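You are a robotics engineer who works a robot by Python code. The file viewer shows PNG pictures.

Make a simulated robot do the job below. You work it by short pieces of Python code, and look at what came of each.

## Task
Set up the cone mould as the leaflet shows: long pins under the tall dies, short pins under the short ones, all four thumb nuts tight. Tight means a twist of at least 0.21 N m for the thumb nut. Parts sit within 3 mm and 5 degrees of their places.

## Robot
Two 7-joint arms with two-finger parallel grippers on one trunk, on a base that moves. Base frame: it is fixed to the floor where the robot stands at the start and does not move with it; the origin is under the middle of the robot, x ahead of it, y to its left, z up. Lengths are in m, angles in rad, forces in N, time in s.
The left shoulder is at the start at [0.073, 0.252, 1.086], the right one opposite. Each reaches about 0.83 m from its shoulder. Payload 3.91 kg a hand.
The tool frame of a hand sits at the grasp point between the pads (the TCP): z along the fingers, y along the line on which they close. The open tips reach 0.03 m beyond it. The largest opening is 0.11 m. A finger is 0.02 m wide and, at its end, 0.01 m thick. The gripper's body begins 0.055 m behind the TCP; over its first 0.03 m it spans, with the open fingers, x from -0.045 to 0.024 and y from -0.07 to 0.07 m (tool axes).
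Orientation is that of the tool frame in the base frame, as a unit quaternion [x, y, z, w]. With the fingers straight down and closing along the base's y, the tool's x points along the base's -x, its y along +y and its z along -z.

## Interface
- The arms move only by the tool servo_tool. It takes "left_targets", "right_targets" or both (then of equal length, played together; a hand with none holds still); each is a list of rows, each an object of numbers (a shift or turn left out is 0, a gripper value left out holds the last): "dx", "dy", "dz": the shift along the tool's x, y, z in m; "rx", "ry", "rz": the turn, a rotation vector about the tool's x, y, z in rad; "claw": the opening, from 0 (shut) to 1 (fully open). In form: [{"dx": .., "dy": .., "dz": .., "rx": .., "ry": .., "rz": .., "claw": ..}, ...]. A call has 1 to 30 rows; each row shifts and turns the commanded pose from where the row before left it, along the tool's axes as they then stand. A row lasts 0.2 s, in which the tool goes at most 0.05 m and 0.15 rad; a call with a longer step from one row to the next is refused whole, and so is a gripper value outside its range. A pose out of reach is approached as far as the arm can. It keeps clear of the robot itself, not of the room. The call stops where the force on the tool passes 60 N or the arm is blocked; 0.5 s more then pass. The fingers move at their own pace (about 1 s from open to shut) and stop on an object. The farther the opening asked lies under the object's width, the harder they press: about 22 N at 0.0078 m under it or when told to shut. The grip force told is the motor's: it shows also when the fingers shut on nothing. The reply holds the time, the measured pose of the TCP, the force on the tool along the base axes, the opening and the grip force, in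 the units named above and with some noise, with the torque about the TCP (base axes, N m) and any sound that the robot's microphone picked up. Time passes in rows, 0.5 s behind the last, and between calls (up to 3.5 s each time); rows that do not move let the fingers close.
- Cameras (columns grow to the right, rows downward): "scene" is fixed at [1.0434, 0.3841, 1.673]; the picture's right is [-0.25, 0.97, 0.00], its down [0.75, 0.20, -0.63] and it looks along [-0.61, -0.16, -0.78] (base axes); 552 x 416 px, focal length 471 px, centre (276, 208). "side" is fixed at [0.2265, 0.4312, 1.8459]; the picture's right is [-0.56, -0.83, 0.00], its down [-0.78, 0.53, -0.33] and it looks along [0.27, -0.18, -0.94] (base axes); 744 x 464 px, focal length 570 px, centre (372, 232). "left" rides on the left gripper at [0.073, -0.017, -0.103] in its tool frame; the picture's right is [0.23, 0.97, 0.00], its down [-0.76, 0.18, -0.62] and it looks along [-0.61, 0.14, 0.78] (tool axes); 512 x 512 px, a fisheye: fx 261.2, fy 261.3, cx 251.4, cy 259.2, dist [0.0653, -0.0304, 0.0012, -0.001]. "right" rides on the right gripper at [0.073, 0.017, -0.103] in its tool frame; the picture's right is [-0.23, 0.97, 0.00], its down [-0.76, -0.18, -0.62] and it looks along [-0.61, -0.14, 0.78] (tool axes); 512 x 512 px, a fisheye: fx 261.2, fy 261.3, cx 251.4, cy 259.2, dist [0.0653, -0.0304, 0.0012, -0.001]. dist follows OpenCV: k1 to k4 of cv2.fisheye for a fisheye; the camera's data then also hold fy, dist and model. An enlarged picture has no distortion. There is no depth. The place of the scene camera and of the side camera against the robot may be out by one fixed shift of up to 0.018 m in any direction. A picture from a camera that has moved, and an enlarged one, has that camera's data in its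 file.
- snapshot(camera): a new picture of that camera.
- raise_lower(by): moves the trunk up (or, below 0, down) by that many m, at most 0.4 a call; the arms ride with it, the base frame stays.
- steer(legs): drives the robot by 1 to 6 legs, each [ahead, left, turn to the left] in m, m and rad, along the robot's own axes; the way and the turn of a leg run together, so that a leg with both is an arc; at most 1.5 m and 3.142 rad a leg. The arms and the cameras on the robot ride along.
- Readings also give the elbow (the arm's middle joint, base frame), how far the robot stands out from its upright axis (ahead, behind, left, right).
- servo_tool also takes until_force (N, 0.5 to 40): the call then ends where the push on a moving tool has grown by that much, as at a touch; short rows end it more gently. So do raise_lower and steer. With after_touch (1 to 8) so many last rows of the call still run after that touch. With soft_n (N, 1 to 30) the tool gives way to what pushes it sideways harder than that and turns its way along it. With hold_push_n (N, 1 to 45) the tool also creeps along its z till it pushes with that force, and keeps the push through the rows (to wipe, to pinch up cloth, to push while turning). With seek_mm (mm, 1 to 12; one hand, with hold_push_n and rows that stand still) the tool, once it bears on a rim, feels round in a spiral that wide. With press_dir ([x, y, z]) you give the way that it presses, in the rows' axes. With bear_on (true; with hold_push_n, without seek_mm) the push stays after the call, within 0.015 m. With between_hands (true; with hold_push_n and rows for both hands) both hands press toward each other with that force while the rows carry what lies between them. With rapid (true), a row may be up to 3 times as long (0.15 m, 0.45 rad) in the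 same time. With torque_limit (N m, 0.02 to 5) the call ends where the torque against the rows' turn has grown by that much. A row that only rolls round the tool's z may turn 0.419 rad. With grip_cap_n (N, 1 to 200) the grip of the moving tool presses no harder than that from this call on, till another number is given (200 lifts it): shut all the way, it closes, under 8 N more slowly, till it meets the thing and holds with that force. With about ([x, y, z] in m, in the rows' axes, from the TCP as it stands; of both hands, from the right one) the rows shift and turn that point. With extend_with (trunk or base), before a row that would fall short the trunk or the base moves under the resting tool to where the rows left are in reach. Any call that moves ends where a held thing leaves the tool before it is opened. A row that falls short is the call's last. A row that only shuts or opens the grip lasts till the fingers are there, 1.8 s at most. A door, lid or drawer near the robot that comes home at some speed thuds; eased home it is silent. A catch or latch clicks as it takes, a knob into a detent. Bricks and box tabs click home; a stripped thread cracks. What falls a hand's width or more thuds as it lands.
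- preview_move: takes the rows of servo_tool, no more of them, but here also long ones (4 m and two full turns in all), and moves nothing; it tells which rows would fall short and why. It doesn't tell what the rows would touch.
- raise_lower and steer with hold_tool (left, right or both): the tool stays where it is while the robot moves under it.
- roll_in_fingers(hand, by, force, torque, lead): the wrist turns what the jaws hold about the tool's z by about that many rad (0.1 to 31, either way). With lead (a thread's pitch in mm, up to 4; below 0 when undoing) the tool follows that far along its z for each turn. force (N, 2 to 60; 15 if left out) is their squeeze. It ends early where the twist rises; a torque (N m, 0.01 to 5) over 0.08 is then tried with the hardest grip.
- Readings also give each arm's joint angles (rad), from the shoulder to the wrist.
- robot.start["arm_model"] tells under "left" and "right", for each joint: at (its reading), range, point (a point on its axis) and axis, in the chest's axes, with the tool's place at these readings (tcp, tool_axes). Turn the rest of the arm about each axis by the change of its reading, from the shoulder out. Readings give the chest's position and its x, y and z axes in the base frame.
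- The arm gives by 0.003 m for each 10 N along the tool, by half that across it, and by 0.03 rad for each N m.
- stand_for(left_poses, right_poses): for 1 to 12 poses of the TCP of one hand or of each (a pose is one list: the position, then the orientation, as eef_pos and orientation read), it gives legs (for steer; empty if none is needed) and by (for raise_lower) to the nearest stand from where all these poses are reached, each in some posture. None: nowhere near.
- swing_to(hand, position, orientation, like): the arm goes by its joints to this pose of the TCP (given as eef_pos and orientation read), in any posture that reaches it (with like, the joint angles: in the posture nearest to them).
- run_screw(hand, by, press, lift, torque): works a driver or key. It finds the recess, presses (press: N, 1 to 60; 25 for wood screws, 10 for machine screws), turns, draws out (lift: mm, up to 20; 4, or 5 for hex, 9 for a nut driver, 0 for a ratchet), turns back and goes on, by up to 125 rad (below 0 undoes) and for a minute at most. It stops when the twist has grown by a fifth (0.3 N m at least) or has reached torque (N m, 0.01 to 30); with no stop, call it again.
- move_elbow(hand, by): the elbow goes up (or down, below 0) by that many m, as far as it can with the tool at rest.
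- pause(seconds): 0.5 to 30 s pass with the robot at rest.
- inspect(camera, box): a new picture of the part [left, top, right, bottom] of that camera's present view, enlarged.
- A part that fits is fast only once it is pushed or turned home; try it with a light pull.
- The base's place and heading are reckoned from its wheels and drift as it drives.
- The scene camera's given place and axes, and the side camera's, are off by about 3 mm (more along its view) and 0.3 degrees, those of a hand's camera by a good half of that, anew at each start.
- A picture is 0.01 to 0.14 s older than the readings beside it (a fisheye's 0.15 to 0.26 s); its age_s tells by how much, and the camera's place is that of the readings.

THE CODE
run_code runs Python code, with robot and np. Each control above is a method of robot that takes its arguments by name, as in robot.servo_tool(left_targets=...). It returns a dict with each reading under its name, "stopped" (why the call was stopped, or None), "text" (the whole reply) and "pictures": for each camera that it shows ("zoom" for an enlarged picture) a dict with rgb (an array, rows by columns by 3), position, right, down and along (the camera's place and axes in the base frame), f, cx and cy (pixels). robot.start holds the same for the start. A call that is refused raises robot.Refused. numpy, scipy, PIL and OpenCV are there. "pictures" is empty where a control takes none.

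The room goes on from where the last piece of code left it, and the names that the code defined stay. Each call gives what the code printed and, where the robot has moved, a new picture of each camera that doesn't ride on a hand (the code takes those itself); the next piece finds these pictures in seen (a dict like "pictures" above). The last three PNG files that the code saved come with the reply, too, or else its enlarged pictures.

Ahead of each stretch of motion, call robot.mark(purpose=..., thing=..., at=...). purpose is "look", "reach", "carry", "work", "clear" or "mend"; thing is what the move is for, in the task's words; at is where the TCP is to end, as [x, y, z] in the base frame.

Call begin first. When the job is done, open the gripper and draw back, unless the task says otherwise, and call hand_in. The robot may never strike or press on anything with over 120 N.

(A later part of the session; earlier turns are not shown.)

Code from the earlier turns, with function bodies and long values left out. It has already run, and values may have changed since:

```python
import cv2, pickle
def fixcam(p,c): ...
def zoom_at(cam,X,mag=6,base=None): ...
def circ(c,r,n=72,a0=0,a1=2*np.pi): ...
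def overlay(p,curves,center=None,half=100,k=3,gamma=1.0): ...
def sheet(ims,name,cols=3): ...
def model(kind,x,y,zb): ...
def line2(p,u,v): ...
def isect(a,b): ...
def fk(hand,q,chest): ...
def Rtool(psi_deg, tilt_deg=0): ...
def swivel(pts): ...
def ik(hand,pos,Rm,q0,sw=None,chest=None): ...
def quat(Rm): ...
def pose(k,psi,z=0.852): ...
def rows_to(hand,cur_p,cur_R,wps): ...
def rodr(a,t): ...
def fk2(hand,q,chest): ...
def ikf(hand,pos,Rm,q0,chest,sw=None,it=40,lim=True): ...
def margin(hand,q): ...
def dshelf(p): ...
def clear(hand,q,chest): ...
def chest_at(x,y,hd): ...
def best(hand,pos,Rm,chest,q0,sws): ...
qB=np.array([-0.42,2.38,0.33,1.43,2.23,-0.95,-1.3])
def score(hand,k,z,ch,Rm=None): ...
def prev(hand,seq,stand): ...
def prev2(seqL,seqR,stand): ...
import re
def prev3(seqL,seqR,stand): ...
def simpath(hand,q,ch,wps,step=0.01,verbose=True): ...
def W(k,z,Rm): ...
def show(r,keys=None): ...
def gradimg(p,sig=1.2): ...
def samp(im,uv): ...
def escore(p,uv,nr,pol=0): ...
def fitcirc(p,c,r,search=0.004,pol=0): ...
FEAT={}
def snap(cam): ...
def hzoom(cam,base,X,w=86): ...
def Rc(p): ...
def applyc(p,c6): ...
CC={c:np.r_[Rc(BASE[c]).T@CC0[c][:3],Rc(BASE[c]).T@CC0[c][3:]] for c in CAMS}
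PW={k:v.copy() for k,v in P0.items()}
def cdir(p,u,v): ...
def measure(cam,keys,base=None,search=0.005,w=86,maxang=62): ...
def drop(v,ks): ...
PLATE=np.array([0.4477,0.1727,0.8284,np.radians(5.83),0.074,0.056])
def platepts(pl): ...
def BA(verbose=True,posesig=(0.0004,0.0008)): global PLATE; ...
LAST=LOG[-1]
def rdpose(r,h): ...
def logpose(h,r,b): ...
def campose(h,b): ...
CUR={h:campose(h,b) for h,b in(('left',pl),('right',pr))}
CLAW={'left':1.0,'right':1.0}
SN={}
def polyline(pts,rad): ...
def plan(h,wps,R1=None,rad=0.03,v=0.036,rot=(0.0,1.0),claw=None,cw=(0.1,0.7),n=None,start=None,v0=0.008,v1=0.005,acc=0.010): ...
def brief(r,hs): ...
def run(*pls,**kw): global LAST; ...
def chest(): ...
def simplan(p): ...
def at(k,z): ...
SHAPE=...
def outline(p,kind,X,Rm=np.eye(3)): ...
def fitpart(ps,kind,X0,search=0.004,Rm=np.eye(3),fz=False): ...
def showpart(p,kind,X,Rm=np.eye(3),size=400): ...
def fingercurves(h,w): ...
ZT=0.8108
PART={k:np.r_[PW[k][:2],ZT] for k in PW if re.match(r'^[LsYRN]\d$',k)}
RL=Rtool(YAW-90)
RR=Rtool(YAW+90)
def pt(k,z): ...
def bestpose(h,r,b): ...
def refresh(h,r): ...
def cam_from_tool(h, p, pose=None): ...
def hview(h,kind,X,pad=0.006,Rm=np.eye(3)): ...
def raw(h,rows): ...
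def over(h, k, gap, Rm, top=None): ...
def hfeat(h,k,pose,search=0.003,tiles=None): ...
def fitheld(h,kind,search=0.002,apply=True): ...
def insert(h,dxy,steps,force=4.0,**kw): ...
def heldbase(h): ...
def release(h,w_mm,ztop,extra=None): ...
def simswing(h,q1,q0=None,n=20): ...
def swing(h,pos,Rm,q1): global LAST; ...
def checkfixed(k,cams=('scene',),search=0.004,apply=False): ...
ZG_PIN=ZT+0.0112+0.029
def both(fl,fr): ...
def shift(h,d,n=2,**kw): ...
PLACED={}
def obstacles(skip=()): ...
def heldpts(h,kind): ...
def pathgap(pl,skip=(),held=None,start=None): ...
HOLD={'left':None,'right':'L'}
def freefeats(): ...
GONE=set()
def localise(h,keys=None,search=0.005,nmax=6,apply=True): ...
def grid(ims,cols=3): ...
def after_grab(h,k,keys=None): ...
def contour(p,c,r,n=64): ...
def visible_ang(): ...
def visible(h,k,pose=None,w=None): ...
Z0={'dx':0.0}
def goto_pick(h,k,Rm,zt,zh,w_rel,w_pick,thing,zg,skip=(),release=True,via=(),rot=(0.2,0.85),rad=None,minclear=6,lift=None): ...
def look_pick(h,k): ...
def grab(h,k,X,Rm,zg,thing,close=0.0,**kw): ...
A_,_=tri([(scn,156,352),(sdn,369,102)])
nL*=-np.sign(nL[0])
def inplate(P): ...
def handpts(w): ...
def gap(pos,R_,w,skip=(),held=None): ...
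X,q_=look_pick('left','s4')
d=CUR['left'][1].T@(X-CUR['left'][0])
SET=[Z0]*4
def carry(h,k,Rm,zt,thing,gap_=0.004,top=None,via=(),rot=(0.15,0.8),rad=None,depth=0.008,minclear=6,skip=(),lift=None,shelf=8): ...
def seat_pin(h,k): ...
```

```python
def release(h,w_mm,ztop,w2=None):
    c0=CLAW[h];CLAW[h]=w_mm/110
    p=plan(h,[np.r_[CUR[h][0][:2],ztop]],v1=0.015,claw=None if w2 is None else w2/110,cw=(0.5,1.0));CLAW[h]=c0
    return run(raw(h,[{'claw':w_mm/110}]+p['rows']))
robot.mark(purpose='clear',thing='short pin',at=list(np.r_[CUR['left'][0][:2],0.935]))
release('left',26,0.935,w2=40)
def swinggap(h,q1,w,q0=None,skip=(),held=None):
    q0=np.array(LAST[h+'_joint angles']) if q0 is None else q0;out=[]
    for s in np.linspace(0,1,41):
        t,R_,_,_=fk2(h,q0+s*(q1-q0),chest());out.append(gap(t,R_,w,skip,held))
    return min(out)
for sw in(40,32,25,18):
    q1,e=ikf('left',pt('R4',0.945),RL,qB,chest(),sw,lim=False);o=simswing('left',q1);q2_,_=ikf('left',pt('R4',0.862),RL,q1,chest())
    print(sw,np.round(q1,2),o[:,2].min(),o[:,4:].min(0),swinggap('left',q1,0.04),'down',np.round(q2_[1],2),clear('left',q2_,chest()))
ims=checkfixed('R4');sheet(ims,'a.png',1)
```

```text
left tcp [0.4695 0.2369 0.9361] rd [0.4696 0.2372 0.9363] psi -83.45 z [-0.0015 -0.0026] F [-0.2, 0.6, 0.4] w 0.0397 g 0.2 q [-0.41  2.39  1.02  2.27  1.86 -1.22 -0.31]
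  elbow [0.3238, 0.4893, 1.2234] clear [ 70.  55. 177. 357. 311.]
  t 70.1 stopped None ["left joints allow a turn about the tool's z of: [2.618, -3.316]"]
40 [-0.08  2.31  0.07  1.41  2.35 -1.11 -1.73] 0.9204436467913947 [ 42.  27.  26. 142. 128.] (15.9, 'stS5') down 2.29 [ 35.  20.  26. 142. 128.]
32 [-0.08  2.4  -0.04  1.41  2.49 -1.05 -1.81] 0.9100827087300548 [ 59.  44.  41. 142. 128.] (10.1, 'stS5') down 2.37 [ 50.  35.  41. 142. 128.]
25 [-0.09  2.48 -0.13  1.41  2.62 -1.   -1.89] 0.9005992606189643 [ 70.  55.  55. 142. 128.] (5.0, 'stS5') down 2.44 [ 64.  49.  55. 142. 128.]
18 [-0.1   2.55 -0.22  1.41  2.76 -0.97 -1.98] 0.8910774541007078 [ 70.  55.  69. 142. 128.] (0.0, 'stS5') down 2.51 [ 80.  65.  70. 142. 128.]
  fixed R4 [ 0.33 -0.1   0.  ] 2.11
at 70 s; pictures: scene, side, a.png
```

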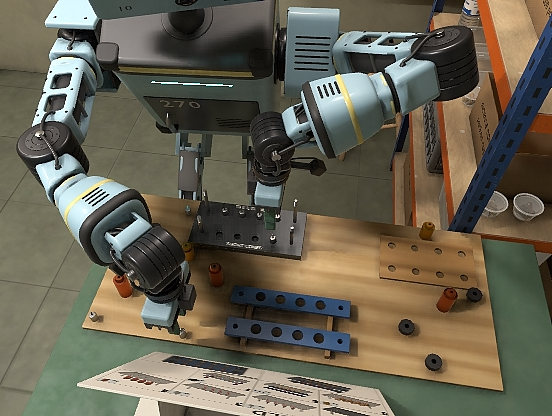

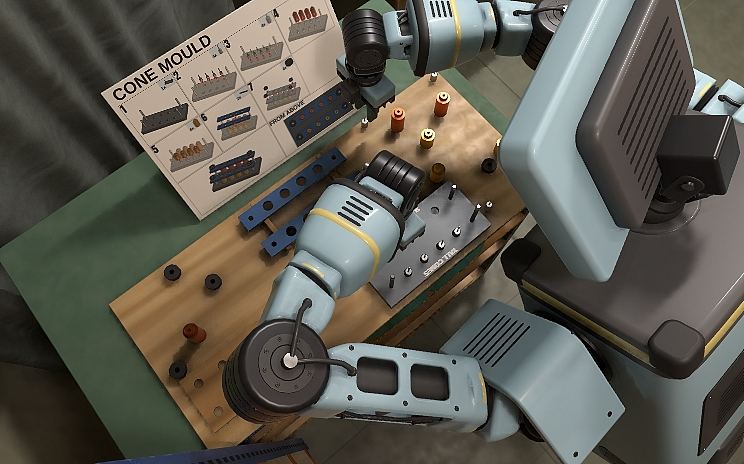

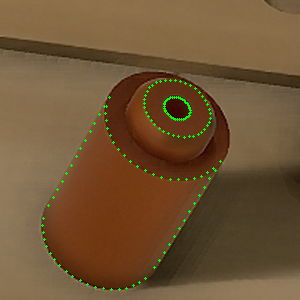

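```python
q1,e=ikf('left',pt('R4',0.97),RL,qB,chest(),34,lim=False);o=simswing('left',q1);g=swinggap('left',q1,0.04);print(np.round(q1,2),o[:,2].min(),o[:,4:].min(0),g)
if g[0]>12:
    robot.mark(purpose='reach',thing='tall die',at=list(pt('R4',0.862)))
    swing('left',pt('R4',0.97),RL,q1)
    refresh('right',LAST);X,q_=look_pick('right','s2')
    if q_>1.8 and np.linalg.norm(X-PART['s2'])<0.003:
        grab('right','s2',X,RR,ZG_PIN,'short pin')
        if 0.011<LAST['right_gripper_width']<0.015 and carry('right','S3',RR,0.93,'short pin'): seat_pin('right','S3')
```

```text
[-0.03  2.4  -0.03  1.4   2.48 -1.11 -1.8 ] 0.9211345916644972 [ 60.  45.  39. 142. 128.] (15.0, 'stS5')
left tcp [0.5221 0.6096 0.9695] rd [0.5224 0.6092 0.9694] psi -83.58 z [-0.0008  0.0022] F [-0.1, 0.5, -0.9] w 0.0397 g 0.0 q [-0.03  2.34  0.04  1.4   2.38 -1.16 -1.75]
  elbow [0.2506, 0.5042, 1.2654] clear [ 49.  34.  29. 141. 127.]
  t 72.7 stopped None []
  loc right [-1.33  0.92  0.37] [0.8 0.8 0.3] {'R2': 0.03, 'Y2': 0.11, 'R3': 0.08, 'S3': 0.11} dropped []
  seen s2 [ 0.24 -0.91  0.  ] 2.54
  gap (20.0, 'leaflet')
right tcp [0.7184 0.1249 0.8496] rd [0.7185 0.1252 0.8498] psi 96.17 z [0.0009 0.0004] F [-0.2, 0.2, 0.5] w 0.0126 g 21.9 q [ 2.   -0.07 -1.52  0.86  1.45 -1.55 -0.56]
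  t 74.7 stopped None ["right joints allow a turn about the tool's z of: [3.491, -2.443]"]
  loc: too few ['R2']
  held right [ 0.72  0.14 38.78] was [ 0.    0.   38.78] 1.93
rows 19 gap (20.4, 'R3') every row is in reach [99]
right tcp [0.4724 0.1987 0.8703] rd [0.473  0.1986 0.8699] psi 96.23 z [0.0005 0.0001] F [0.8, 0.4, -0.6] w 0.0126 g 21.7 q [ 2.01 -0.18 -1.56  1.52  1.47 -1.6   0.21]
  t 78.6 stopped None ["right joints allow a turn about the tool's z of: [2.793, -3.142]"]
  loc right [-1.53  0.75  0.77] [-0.  -0.2  0.7] {'S2': 0.09, 'S1': 0.09, 'R3': 0.01, 'B1a': 0.07, 'B2a': 0.05} dropped []
  held right [-0.02 -0.03 38.78] was [ 0.72  0.14 38.78] 1.56
  rel [-2.23  0.91  3.57]
right tcp [0.4744 0.1975 0.8695] rd [0.4736 0.1977 0.8698] psi 96.22 z [ 0.0005 -0.0006] F [-0.7, 0.1, -0.6] w 0.0126 g 21.8 q [ 2.01 -0.18 -1.56  1.52  1.47 -1.6   0.21]
  t 79.7 stopped None ["right joints allow a turn about the tool's z of: [2.793, -3.142]"]
  loc right [-1.55  0.95  0.48] [ 0.1 -0.3  0.7] {'S2': 0.12, 'S1': 0.08, 'R3': 0.0, 'B1a': 0.07, 'B2a': 0.07} dropped []
  rel [-0.25 -0.14  2.53]
right tcp [0.4749 0.1976 0.86  ] rd [0.4747 0.1973 0.8609] psi 96.16 z [0.0004 0.0007] F [-1.1, -1.1, 0.0] w 0.0126 g 21.9 q [ 1.99 -0.18 -1.57  1.52  1.46 -1.59  0.21]
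  t 82.7 stopped stopped in row 12 (right hand): the force on the tool changed by as much as was asked; the commanded pose now lies on the row's line, as far along as the tool got ["right joints allow a turn about the tool's z of: [2.967, -3.142]", "stopped in row 12 (right hand): the force on the tool changed by as much as was asked; the commanded pose now lies on the row's line, as far along as the tool got"]
  loc right [-1.27  0.32  0.75] [-0.3  0.   1.3] {'S2': 0.08, 'S1': 0.09, 'R3': 0.07, 'B1a': 0.07, 'B2a': 0.04} dropped []
  rel [ 0.51 -0.6  -6.69]
  held right [-0.1  -0.09 38.78] was [-0.02 -0.03 38.78] 1.46
seated
at 83 s; pictures: scene, side, a.png, b.png
```

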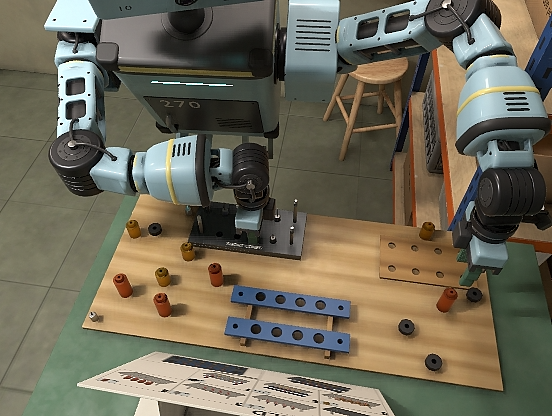

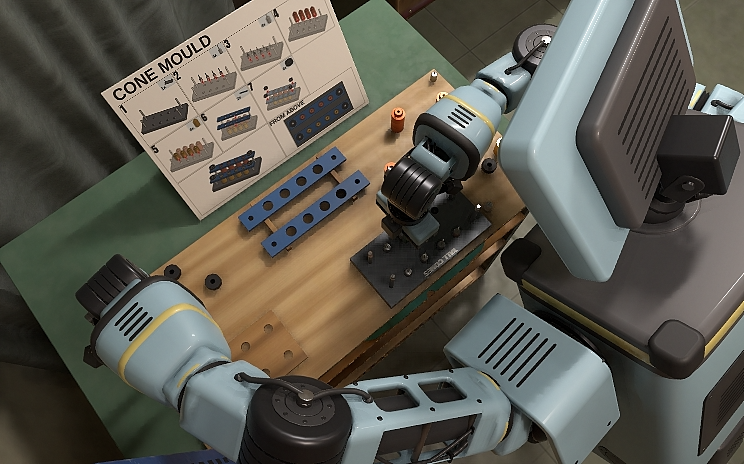

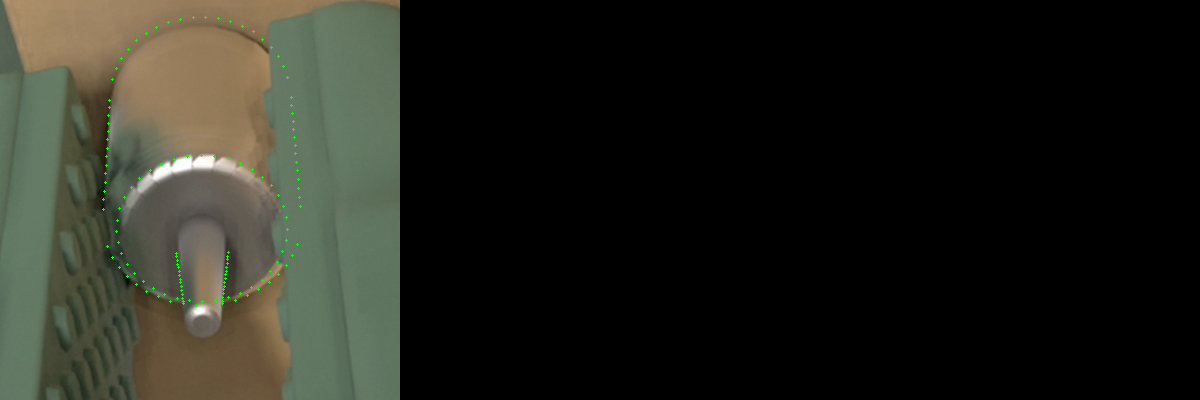

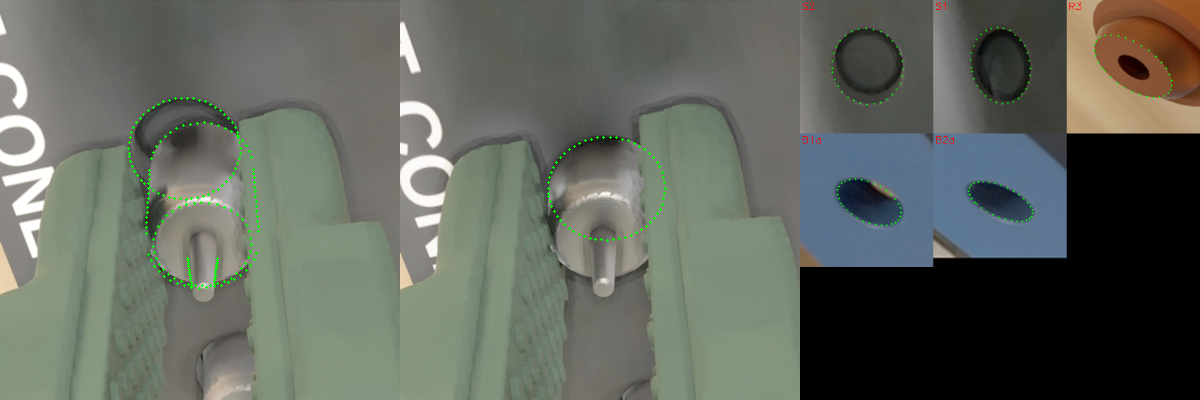

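```python
BIAS={'left':np.array([-1.4,0.3,0.0])/1000,'right':np.array([-1.5,0.6,0.5])/1000}
def refresh(h,r):
    b,_=snap(h);SN[h]=b;logpose(h,r,b);p,R_=bestpose(h,r,b);CUR[h]=(p+BIAS[h],R_);return b
def goto_pick(h,k,Rm,zt,zh,w_rel,w_pick,thing,zg,skip=(),release=True,via=(),rot=(0.2,0.85),rad=None,minclear=6,lift=None,shelf=8):
    p0=CUR[h][0];c0=CLAW[h]
    if release: CLAW[h]=w_rel/110
    wps=[np.r_[p0[:2],lift or zt]]+list(via)+[pt(k,zt),pt(k,zh)]
    pl=plan(h,wps,Rm,rad=rad or [0.025]+[0.04]*(len(wps)-2),rot=rot,claw=w_pick/110 if abs(w_pick/110-CLAW[h])>0.028 else None,cw=(0.3,0.7))
    g=pathgap(pl,skip);CLAW[h]=c0
    if release: pl['rows']=[{'claw':w_rel/110}]+pl['rows']
    pl['rows']+=SET
    cm=simplan(pl)[1] if h=='left' else np.array([99]);t=robot.preview_move(**{h+'_targets':pl['rows']})['text'];print('rows',len(pl['rows']),'gap',g,t,cm)
    if 'every row' not in t or g[0]<minclear or cm.min()<shelf: print('NOT RUN');return None
    robot.mark(purpose='reach',thing=thing,at=list(pt(k,zg)));run(pl)
    return look_pick(h,k)
def good(res_,k): return res_ is not None and res_[1]>1.8 and np.linalg.norm(res_[0]-PART[k])<0.003
res_=goto_pick('right','s1',RR,0.93,0.892,26,26,'short pin',ZG_PIN,skip=['S3'])
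```

```text
rows 22 gap (23.0, 's1') every row is in reach [99]
right tcp [ 0.7324 -0.0528  0.8916] rd [ 0.7337 -0.0537  0.8909] psi 96.74 z [-0.001   0.0009] F [-0.3, -0.1, -0.5] w 0.0265 g 0.1 q [ 2.02  0.47 -1.45  1.4   1.48 -1.64 -0.58]
  t 87.5 stopped None ["right joints allow a turn about the tool's z of: [3.491, -2.443]"]
  loc right [0.65 0.04 0.57] [ 0.2  0.9 -0.7] {'R1': 0.11, 'N1': 0.11} dropped []
  seen s1 [ 0.35 -1.36  0.  ] 2.72
at 87 s; pictures: scene, side, a.png
```

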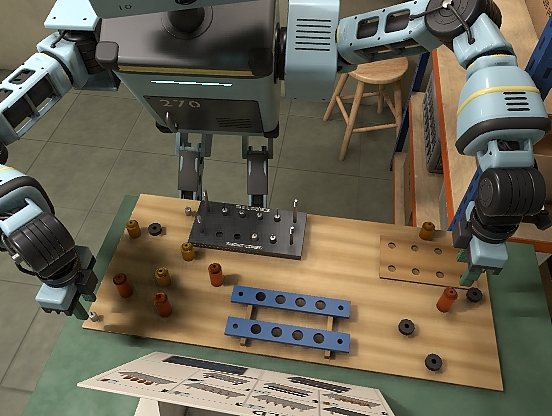

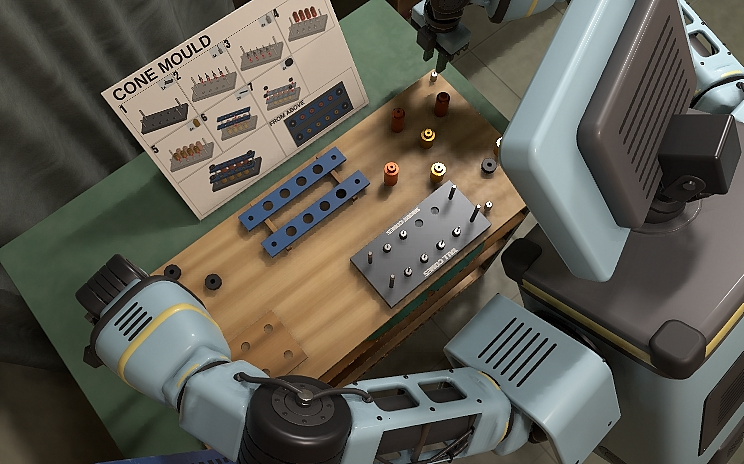

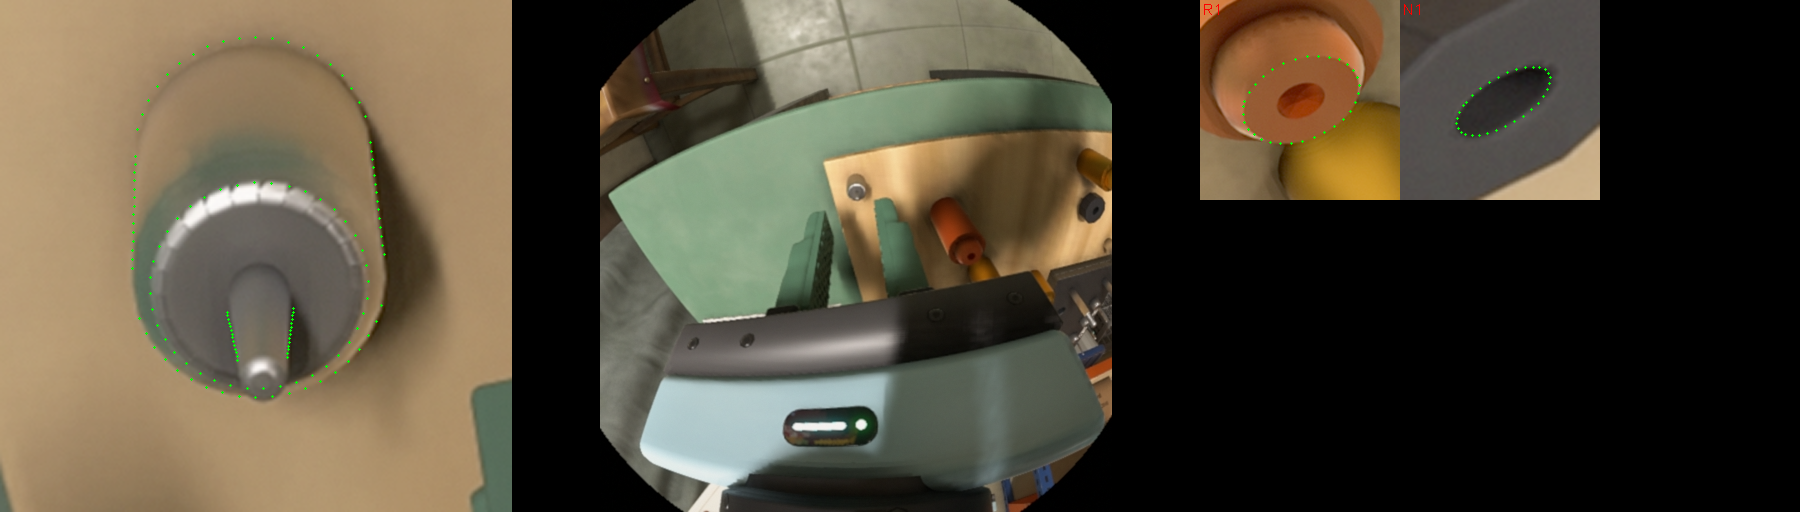

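```python
grab('right','s1',res_[0],RR,ZG_PIN,'short pin')
if 0.011<LAST['right_gripper_width']<0.015 and carry('right','S2',RR,0.935,'short pin') and seat_pin('right','S2'):
    res_=goto_pick('right','s3',RR,0.945,0.895,26,26,'short pin',ZG_PIN,skip=['S2'],rad=[0.025,0.022])
```

```text
gap (35.4, 'R1')
right tcp [ 0.7279 -0.0555  0.8512] rd [ 0.7292 -0.0567  0.8508] psi 96.19 z [-0.0021  0.0007] F [0.4, -0.5, 0.0] w 0.013 g 22.4 q [ 1.95  0.48 -1.47  1.41  1.44 -1.58 -0.56]
  t 89.4 stopped None ["right joints allow a turn about the tool's z of: [3.491, -2.443]"]
  loc: too few []
  held right [ 0.31 -0.19 40.36] was [ 0.   -0.   40.36] 2.19
rows 21 gap (22.7, 'S3') every row is in reach [99]
right tcp [0.4769 0.1566 0.8716] rd [0.4785 0.1555 0.8712] psi 96.28 z [0.0018 0.0008] F [1.3, 0.0, -0.2] w 0.013 g 22.0 q [ 2.01 -0.05 -1.55  1.69  1.47 -1.61  0.25]
  t 93.7 stopped None ["right joints allow a turn about the tool's z of: [2.793, -3.142]"]
  loc right [-0.16  0.81 -0.39] [ 0.1 -0.3  0.1] {'S1': 0.08, 'stS0': 0.06, 'Y3': 0.03, 'stT0': 0.08, 'R3': 0.01, 'B1a': 0.05} dropped []
  held right [-0.28 -0.31 40.36] was [ 0.31 -0.19 40.36] 1.82
  rel [-0.49 -1.01  2.17]
right tcp [0.4778 0.1594 0.8613] rd [0.4788 0.1597 0.8607] psi 96.30 z [-0.0014  0.0005] F [-3.3, -0.5, 0.9] w 0.013 g 21.8 q [ 1.99 -0.06 -1.56  1.67  1.46 -1.6   0.24]
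  t 96.7 stopped stopped in row 11 (right hand): the force on the tool changed by as much as was asked; the commanded pose now lies on the row's line, as far along as the tool got ["right joints allow a turn about the tool's z of: [2.793, -3.142]", "stopped in row 11 (right hand): the force on the tool changed by as much as was asked; the commanded pose now lies on the row's line, as far along as the tool got"]
  loc right [ 0.28  0.14 -0.27] [-0.3 -0.   0.3] {'S1': 0.1, 'stS0': 0.01, 'Y3': 0.07, 'stT0': 0.04, 'R3': 0.02, 'B1a': 0.01} dropped []
  rel [ 0.69  1.06 -7.97]
  held right [-0.28 -0.32 40.36] was [-0.28 -0.31 40.36] 1.58
seated
rows 17 gap (13.3, 'stT0') every row is in reach [99]
right tcp [0.4355 0.0238 0.8955] rd [0.4374 0.0225 0.8947] psi 96.23 z [ 0.006  -0.0034] F [0.3, -0.1, 0.0] w 0.027 g 0.0 q [ 1.99  0.27 -1.48  2.23  1.52 -1.69  0.46]
  t 100.5 stopped None ["right joints allow a turn about the tool's z of: [2.443, -3.316]"]
  loc right [0.02 1.02 0.39] [-0.1 -0.1  0.4] {'N1': 0.05, 'Y1': 0.04, 'Y3': 0.02, 'Y2': 0.02, 'R2': 0.02} dropped []
  seen s3 [-0.44  0.34  0.  ] 2.62
at 101 s; pictures: scene, side, b.png, a.png
```

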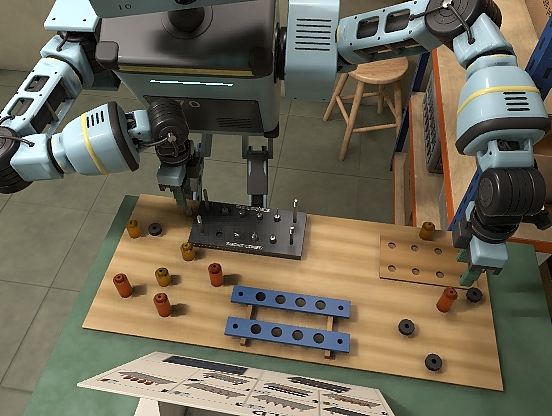

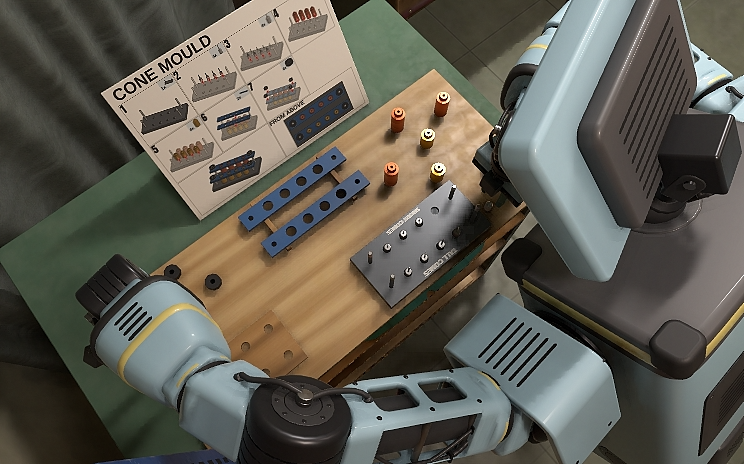

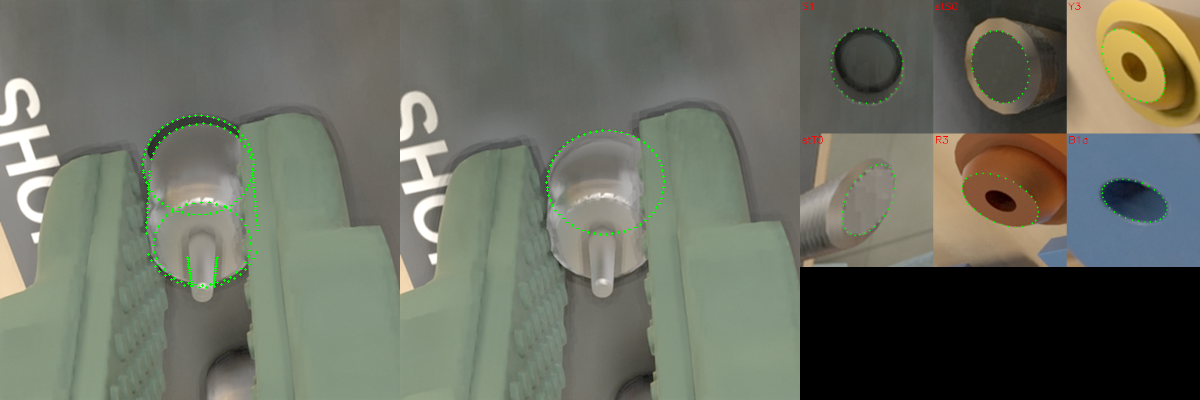

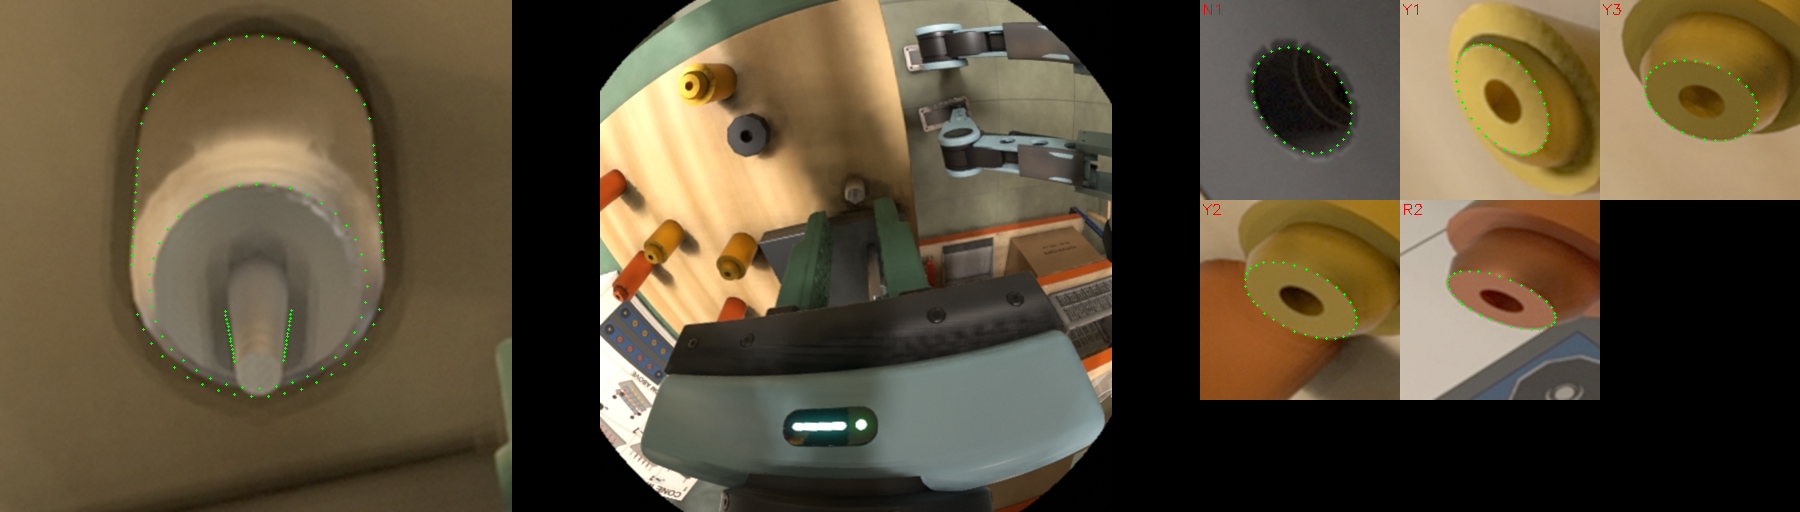

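```python
grab('right','s3',res_[0],RR,ZG_PIN+0.0005,'short pin')
if 0.011<LAST['right_gripper_width']<0.015 and carry('right','S1',RR,0.947,'short pin',rad=[0.025,0.025],gap_=0.0045): seat_pin('right','S1')
```

```text
gap (8.8, 'stT0')
right tcp [0.4332 0.0257 0.8508] rd [0.4353 0.0246 0.8496] psi 96.51 z [-0.0039  0.0002] F [-0.4, -0.9, 0.9] w 0.0126 g 22.4 q [ 1.93  0.28 -1.58  2.22  1.4  -1.63  0.44]
  t 102.7 stopped None ["right joints allow a turn about the tool's z of: [2.618, -3.491]"]
  loc right [ 0.43  0.08 -0.59] [-0.1  0.1  0.2] {'N1': 0.02, 'Y2': 0.02} dropped []
  held right [ 0.87 -0.17 39.39] was [-0.    0.   39.39] 1.86
rows 16 gap (9.6, 'stT0') every row is in reach [99]
right tcp [0.4834 0.1198 0.8721] rd [0.4852 0.1188 0.8727] psi 96.54 z [ 0.0016 -0.0006] F [1.0, 0.4, 0.0] w 0.0126 g 21.7 q [ 1.99  0.06 -1.53  1.81  1.46 -1.63  0.26]
  t 106.0 stopped None ["right joints allow a turn about the tool's z of: [2.793, -3.142]"]
  loc right [-0.58 -0.02  0.35] [ 0.3 -0.3  0.4] {'stS0': 0.09, 'Y3': 0.05, 'stT0': 0.01, 'R3': 0.06} dropped []
  held right [ 0.31 -0.22 39.39] was [ 0.87 -0.17 39.39] 1.78
  rel [1.07 0.47 4.34]
right tcp [0.4812 0.1194 0.8604] rd [0.4825 0.1193 0.8601] psi 96.61 z [ 0.0022 -0.0005] F [-0.1, -0.5, 0.3] w 0.0126 g 21.9 q [ 1.97  0.06 -1.55  1.82  1.44 -1.62  0.26]
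  t 109.2 stopped stopped in row 13 (right hand): the force on the tool changed by as much as was asked; the commanded pose now lies on the row's line, as far along as the tool got ["right joints allow a turn about the tool's z of: [2.793, -3.142]", "stopped in row 13 (right hand): the force on the tool changed by as much as was asked; the commanded pose now lies on the row's line, as far along as the tool got"]
  loc right [ 0.04 -0.19 -0.34] [-0.1  0.1 -0.2] {'stS0': 0.06, 'Y3': 0.01, 'stT0': 0.06} dropped []
  rel [-0.48 -0.1  -7.99]
  held right [ 0.89 -0.04 39.39] was [ 0.31 -0.22 39.39] 1.59
seated
at 109 s; pictures: scene, side, a.png, b.png
```

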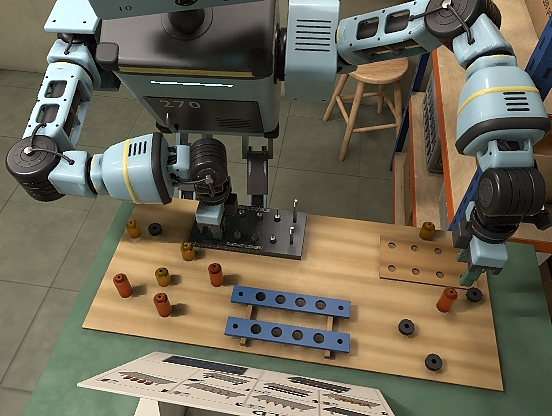

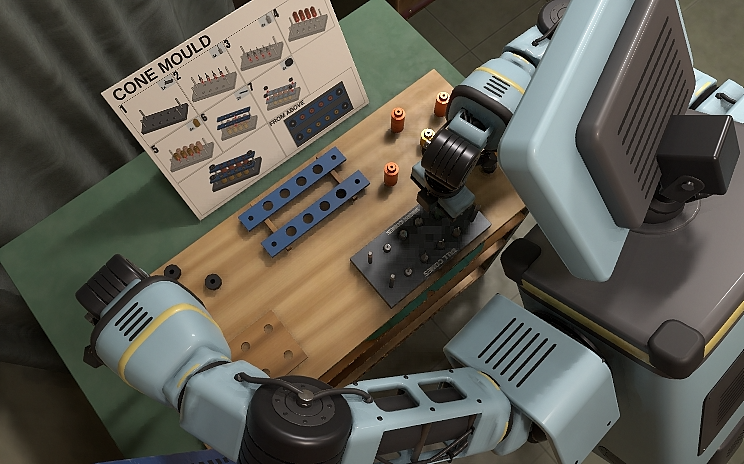

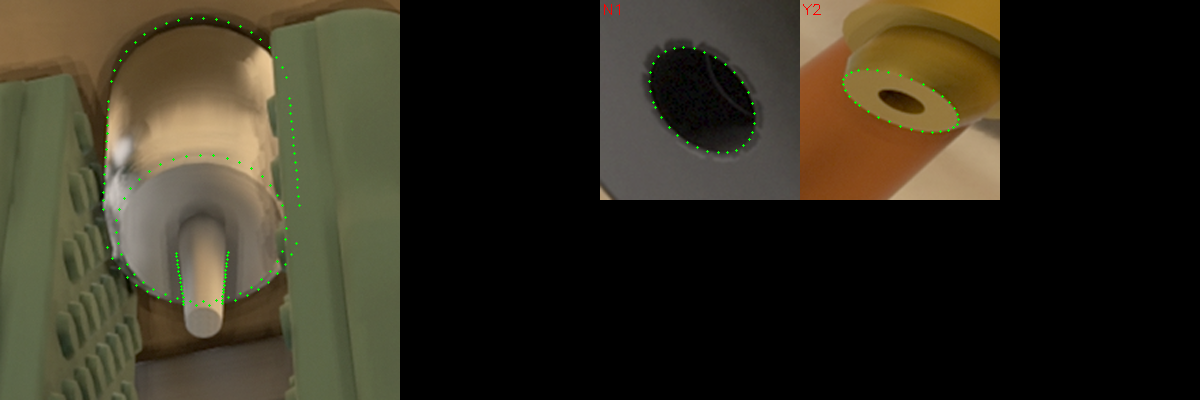

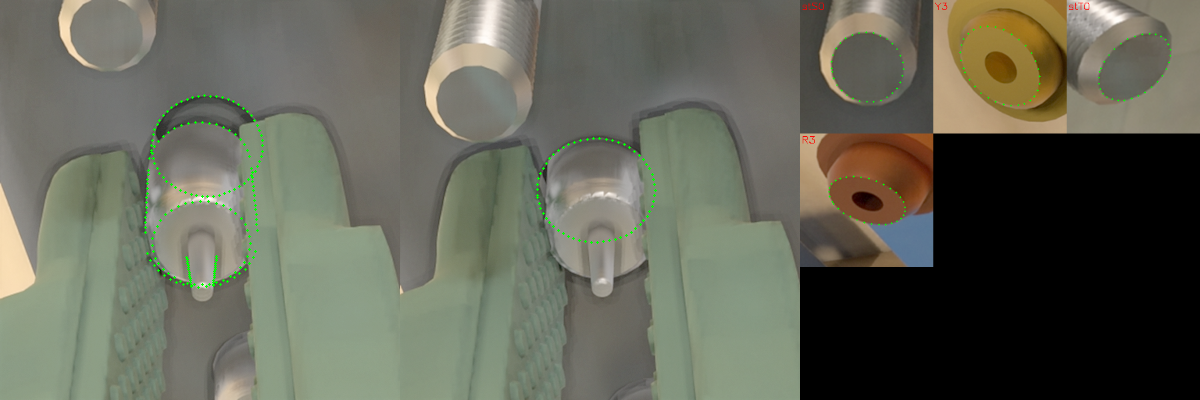

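```python
ZG_R=ZT+0.022+0.029
res_=goto_pick('right','R3',RR,0.935,0.915,26,40,'tall die',ZG_R,skip=['S1'],rad=[0.025,0.02])
ims=[];PIN={}
for k in['T1','T2','T3','T4','S1','S2','S3','S4']:
    kind='L' if k[0]=='T' else 's';X0=PW[k]-[0,0,0.008];ps=[applyc(zoom_at(c,X0+[0,0,.02]),CC[c]) for c in('scene','side')]
    ims.append([cv2.resize(overlay(p,[np.repeat(outline(p,kind,X0)[2],2,0)],X0+[0,0,.025],half=70,k=2,gamma=0.7),(200,200)) for p in ps])
sheet([i[0] for i in ims]+[i[1] for i in ims],'b.png',8)
```

```text
rows 15 gap (16.7, 'R3') every row is in reach [99]
right tcp [0.587  0.1497 0.9153] rd [0.5893 0.1498 0.9147] psi 96.09 z [0.0003 0.0013] F [-0.7, 0.0, 0.4] w 0.0398 g 0.1 q [ 2.06 -0.   -1.45  1.4   1.5  -1.68 -0.09]
  t 112.7 stopped None ["right joints allow a turn about the tool's z of: [3.142, -2.793]"]
  loc right [ 0.08  0.26 -0.16] [ 0.9 -0.3  0.3] {'Y3': 0.11, 'Y2': 0.08, 'R2': 0.05, 'B1a': 0.07, 'stS0': 0.18, 'B2a': 0.1} dropped []
  seen R3 [-0.32 -0.31  0.  ] 2.29
at 113 s; pictures: scene, side, a.png, b.png
```

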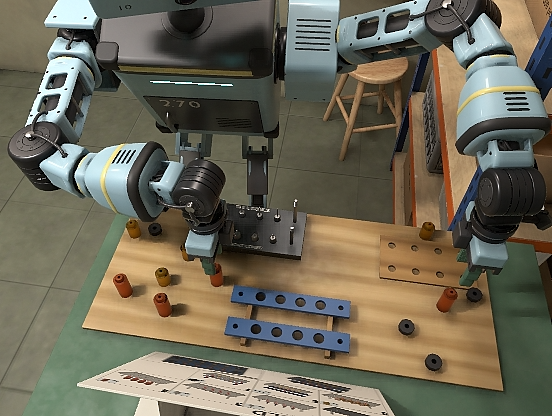

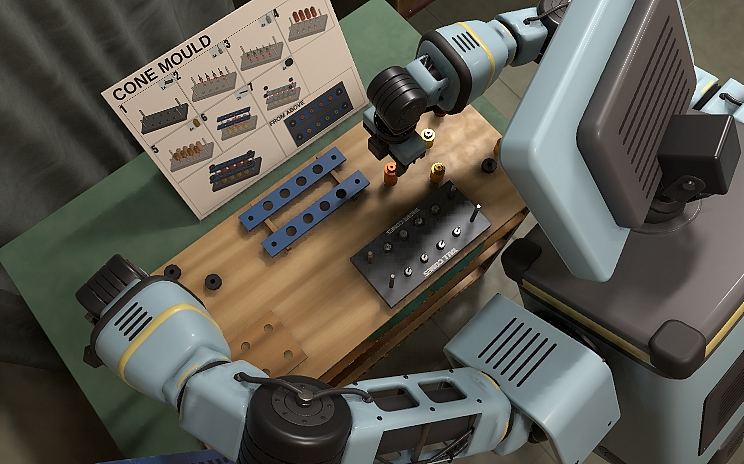

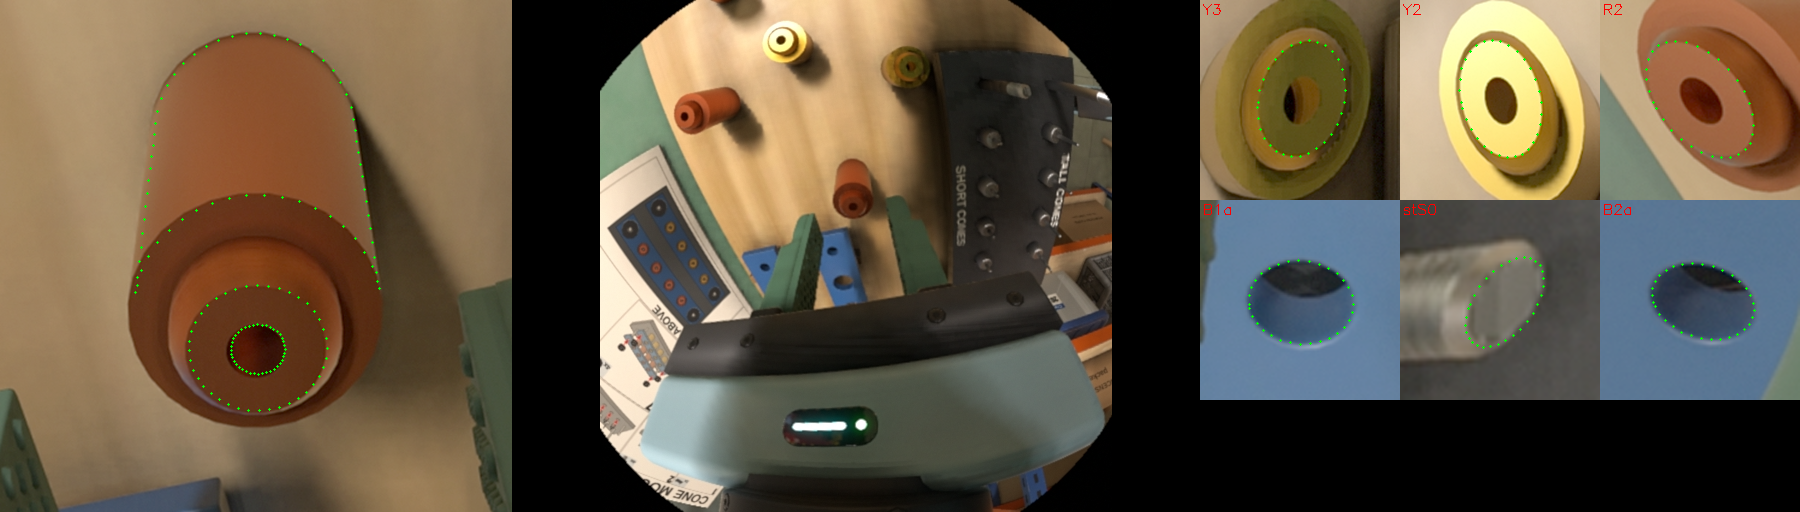

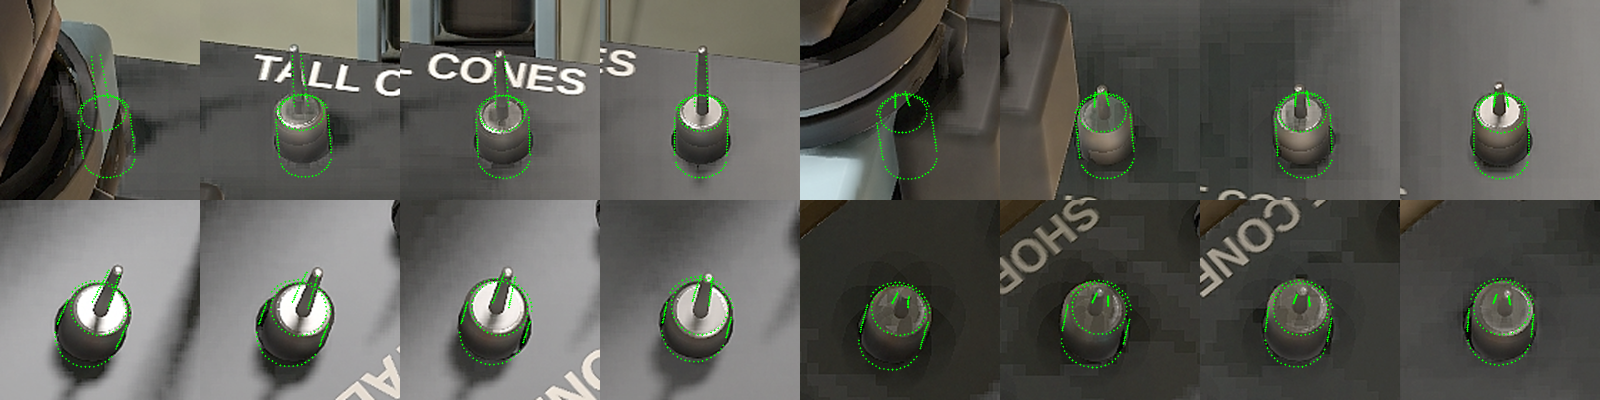

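```python
SHAPE['Lp']=dict(c=[(.0058,.020,'all'),(.0069,.019,'far')],w=[(.0069,.010,.0069,.018),(.0018,.023,.0012,.044)],h=.046,r=.007)
SHAPE['sp']=dict(c=[(.0058,.020,'all'),(.0069,.019,'far')],w=[(.0069,.010,.0069,.018),(.0018,.023,.0013,.029)],h=.030,r=.007)
ims=[]
for k in['T1','T2','T3','T4','S1','S2','S3','S4']:
    kind='Lp' if k[0]=='T' else 'sp';X0=PW[k]-[0,0,0.008];cams=('side',) if k[1]=='1' else('scene','side')
    ps=[applyc(zoom_at(c,X0+[0,0,.02]),CC[c]) for c in cams];X,q_=fitpart(ps,kind,X0,search=0.0015);PIN[k]=X
    print(k,np.round((X-X0)*1000,2),round(q_,2));ims.append(showpart(ps[-1],kind,X,size=200))
    PW['D'+k]=X+[0,0,0.020];FEAT['D'+k]=(0.0058,0)
sheet(ims,'b.png',8)
grab('right','R3',res_[0],RR,ZG_R,'tall die')
```

```text
T1 [-0.45 -0.26  0.  ] 1.65
T2 [-0.66 -0.79  0.  ] 1.56
T3 [0.71 0.3  0.  ] 1.5
T4 [-0.65  0.24  0.  ] 1.46
S1 [-0.65 -0.13  0.  ] 1.54
S2 [0.56 0.74 0.  ] 1.52
S3 [ 0.68 -0.24  0.  ] 1.53
S4 [ 0.6  -0.34  0.  ] 1.33
  gap (25.7, 'B1_0')
right tcp [0.5862 0.1485 0.8618] rd [0.5871 0.1481 0.8606] psi 96.57 z [-0.0014  0.0013] F [-0.3, -0.4, 0.2] w 0.0251 g 21.8 q [ 1.97  0.   -1.51  1.4   1.43 -1.61 -0.1 ]
  t 114.8 stopped None ["right joints allow a turn about the tool's z of: [3.142, -2.793]"]
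  loc right [0.82 0.02 0.03] [-0.1 -0.5  1.1] {'Y3': 0.1, 'Y2': 0.02, 'R2': 0.11, 'DS1': 0.09, 'DS2': 0.08, 'stS0': 0.13} dropped []
  held right [-0.2  -0.15 51.  ] was [ 0. -0. 51.] 2.24
at 115 s; pictures: scene, side, b.png, a.png
```

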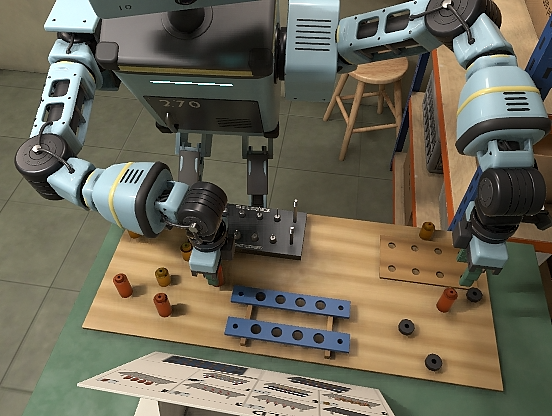

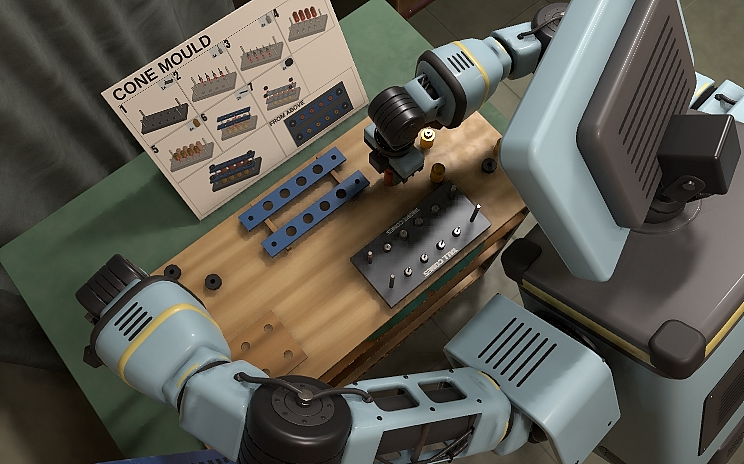

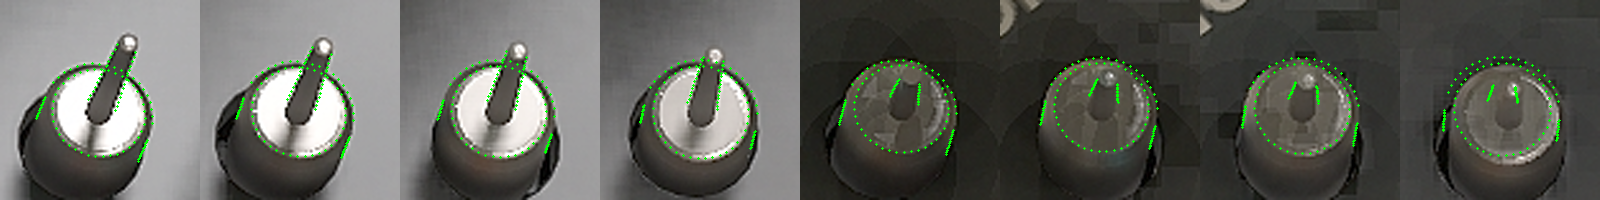

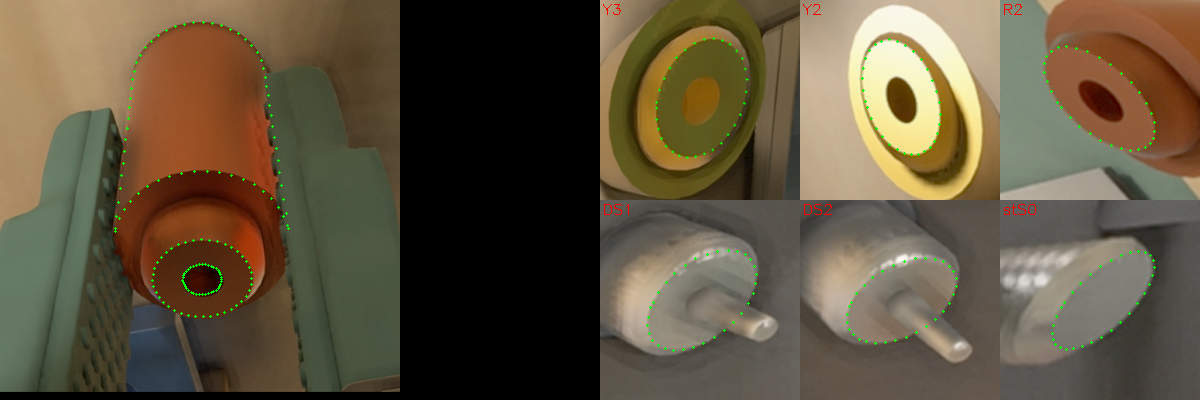

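```python
def seat_die(h,k):
    kind=HOLD[h];tgt=PW[k]+0.5*np.r_[(PIN[k]-PW[k])[:2],0];GONE.add('D'+k)
    ims=localise(h);p,X,Rm=fitheld(h,kind);rel=heldbase(h)-tgt;print('  rel',np.round(rel*1000,2))
    im0=overlay(p,[np.repeat(outline(p,kind,X,Rm)[2],2,0),circ(PW[k],0.0077,120)],k=400/512,gamma=0.6)
    if np.linalg.norm(rel[:2])>0.0015:
        v=CUR[h][1].T@np.r_[-rel[:2],min(0,0.0145-rel[2])];run(raw(h,[dict(dx=v[0],dy=v[1],dz=v[2])]+SET))
        localise(h);rel=heldbase(h)-tgt;print('  rel',np.round(rel*1000,2))
    ok=False
    if np.linalg.norm(rel[:2])<0.002:
        n1=int((rel[2]-0.0105)/0.0015)+1
        insert(h,-rel[:2],[0.0005]+[0.0015]*n1+[0.0025]*3+[0.0013]*5,force=6)
        localise(h);rel=heldbase(h)-tgt;print('  rel',np.round(rel*1000,2));ok=rel[2]<0.0015
    p,X,Rm=fitheld(h,kind,apply=False)
    sheet([im0,overlay(p,[circ(PW[k],0.013,120)],k=400/512,gamma=0.6),cv2.resize(grid(ims),(400,267))],'b.png',3)
    if ok: PLACED[k]=(*PW[k][:2],0.013,PW[k][2]+SHAPE[kind]['h']);HOLD[h]=None
    print('seated' if ok else 'NOT SEATED');return ok
if carry('right','T3',RR,0.946,'tall die',gap_=0.0165,depth=0,rad=[0.04,0.024]): seat_die('right','T3')
```

```text
rows 17 gap (20.0, 'T2') every row is in reach [99]
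right tcp [0.4119 0.1915 0.8972] rd [0.4142 0.1919 0.8959] psi 96.06 z [0.0009 0.0001] F [-0.1, -1.0, -2.1] w 0.0251 g 22.0 q [ 2.02 -0.22 -1.51  1.67  1.5  -1.66  0.4 ]
  t 118.3 stopped None ["right joints allow a turn about the tool's z of: [2.618, -3.316]"]
  loc right [-0.81  0.65  1.11] [ 0.  -0.1  1.4] {'DT2': 0.28, 'DT1': 0.19, 'DS3': 0.25, 'stS0': 0.24} dropped ['DS2', 'DS1']
  held right [-0.27 -0.1  51.  ] was [-0.2  -0.15 51.  ] 1.98
  rel [-2.67  0.34 18.62]
right tcp [0.4151 0.1907 0.8928] rd [0.417  0.19   0.8917] psi 96.09 z [0.0019 0.0004] F [-0.2, 0.2, -2.3] w 0.0251 g 22.0 q [ 2.02 -0.21 -1.51  1.67  1.49 -1.66  0.39]
  t 119.4 stopped None ["right joints allow a turn about the tool's z of: [2.618, -3.316]"]
  loc right [-0.06  0.07  0.4 ] [ 0.2 -0.5 -0.5] {'DT2': 0.17, 'DT1': 0.19, 'B1a': 0.05} dropped ['DS2', 'DS3', 'DS1']
  rel [ 1.33 -0.97 13.56]
right tcp [0.4146 0.1919 0.8798] rd [0.4158 0.1915 0.879 ] psi 96.07 z [0.0011 0.    ] F [-0.8, 0.1, -2.2] w 0.0251 g 22.3 q [ 2.02 -0.22 -1.54  1.67  1.48 -1.63  0.39]
  t 122.0 stopped stopped in row 10 (right hand): the force on the tool changed by as much as was asked; the commanded pose now lies on the row's line, as far along as the tool got ["right joints allow a turn about the tool's z of: [2.618, -3.316]", "stopped in row 10 (right hand): the force on the tool changed by as much as was asked; the commanded pose now lies on the row's line, as far along as the tool got"]
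  loc right [0.27 0.26 0.87] [-0.3  0.7  0.1] {'DT2': 0.33, 'DT1': 0.15, 'DS2': 0.3, 'B1a': 0.12} dropped ['DS3', 'DS1']
  rel [1.03 0.41 0.96]
  held right [-0.33 -0.12 51.  ] was [-0.27 -0.1  51.  ] 1.94
seated
at 122 s; pictures: scene, side, b.png
```

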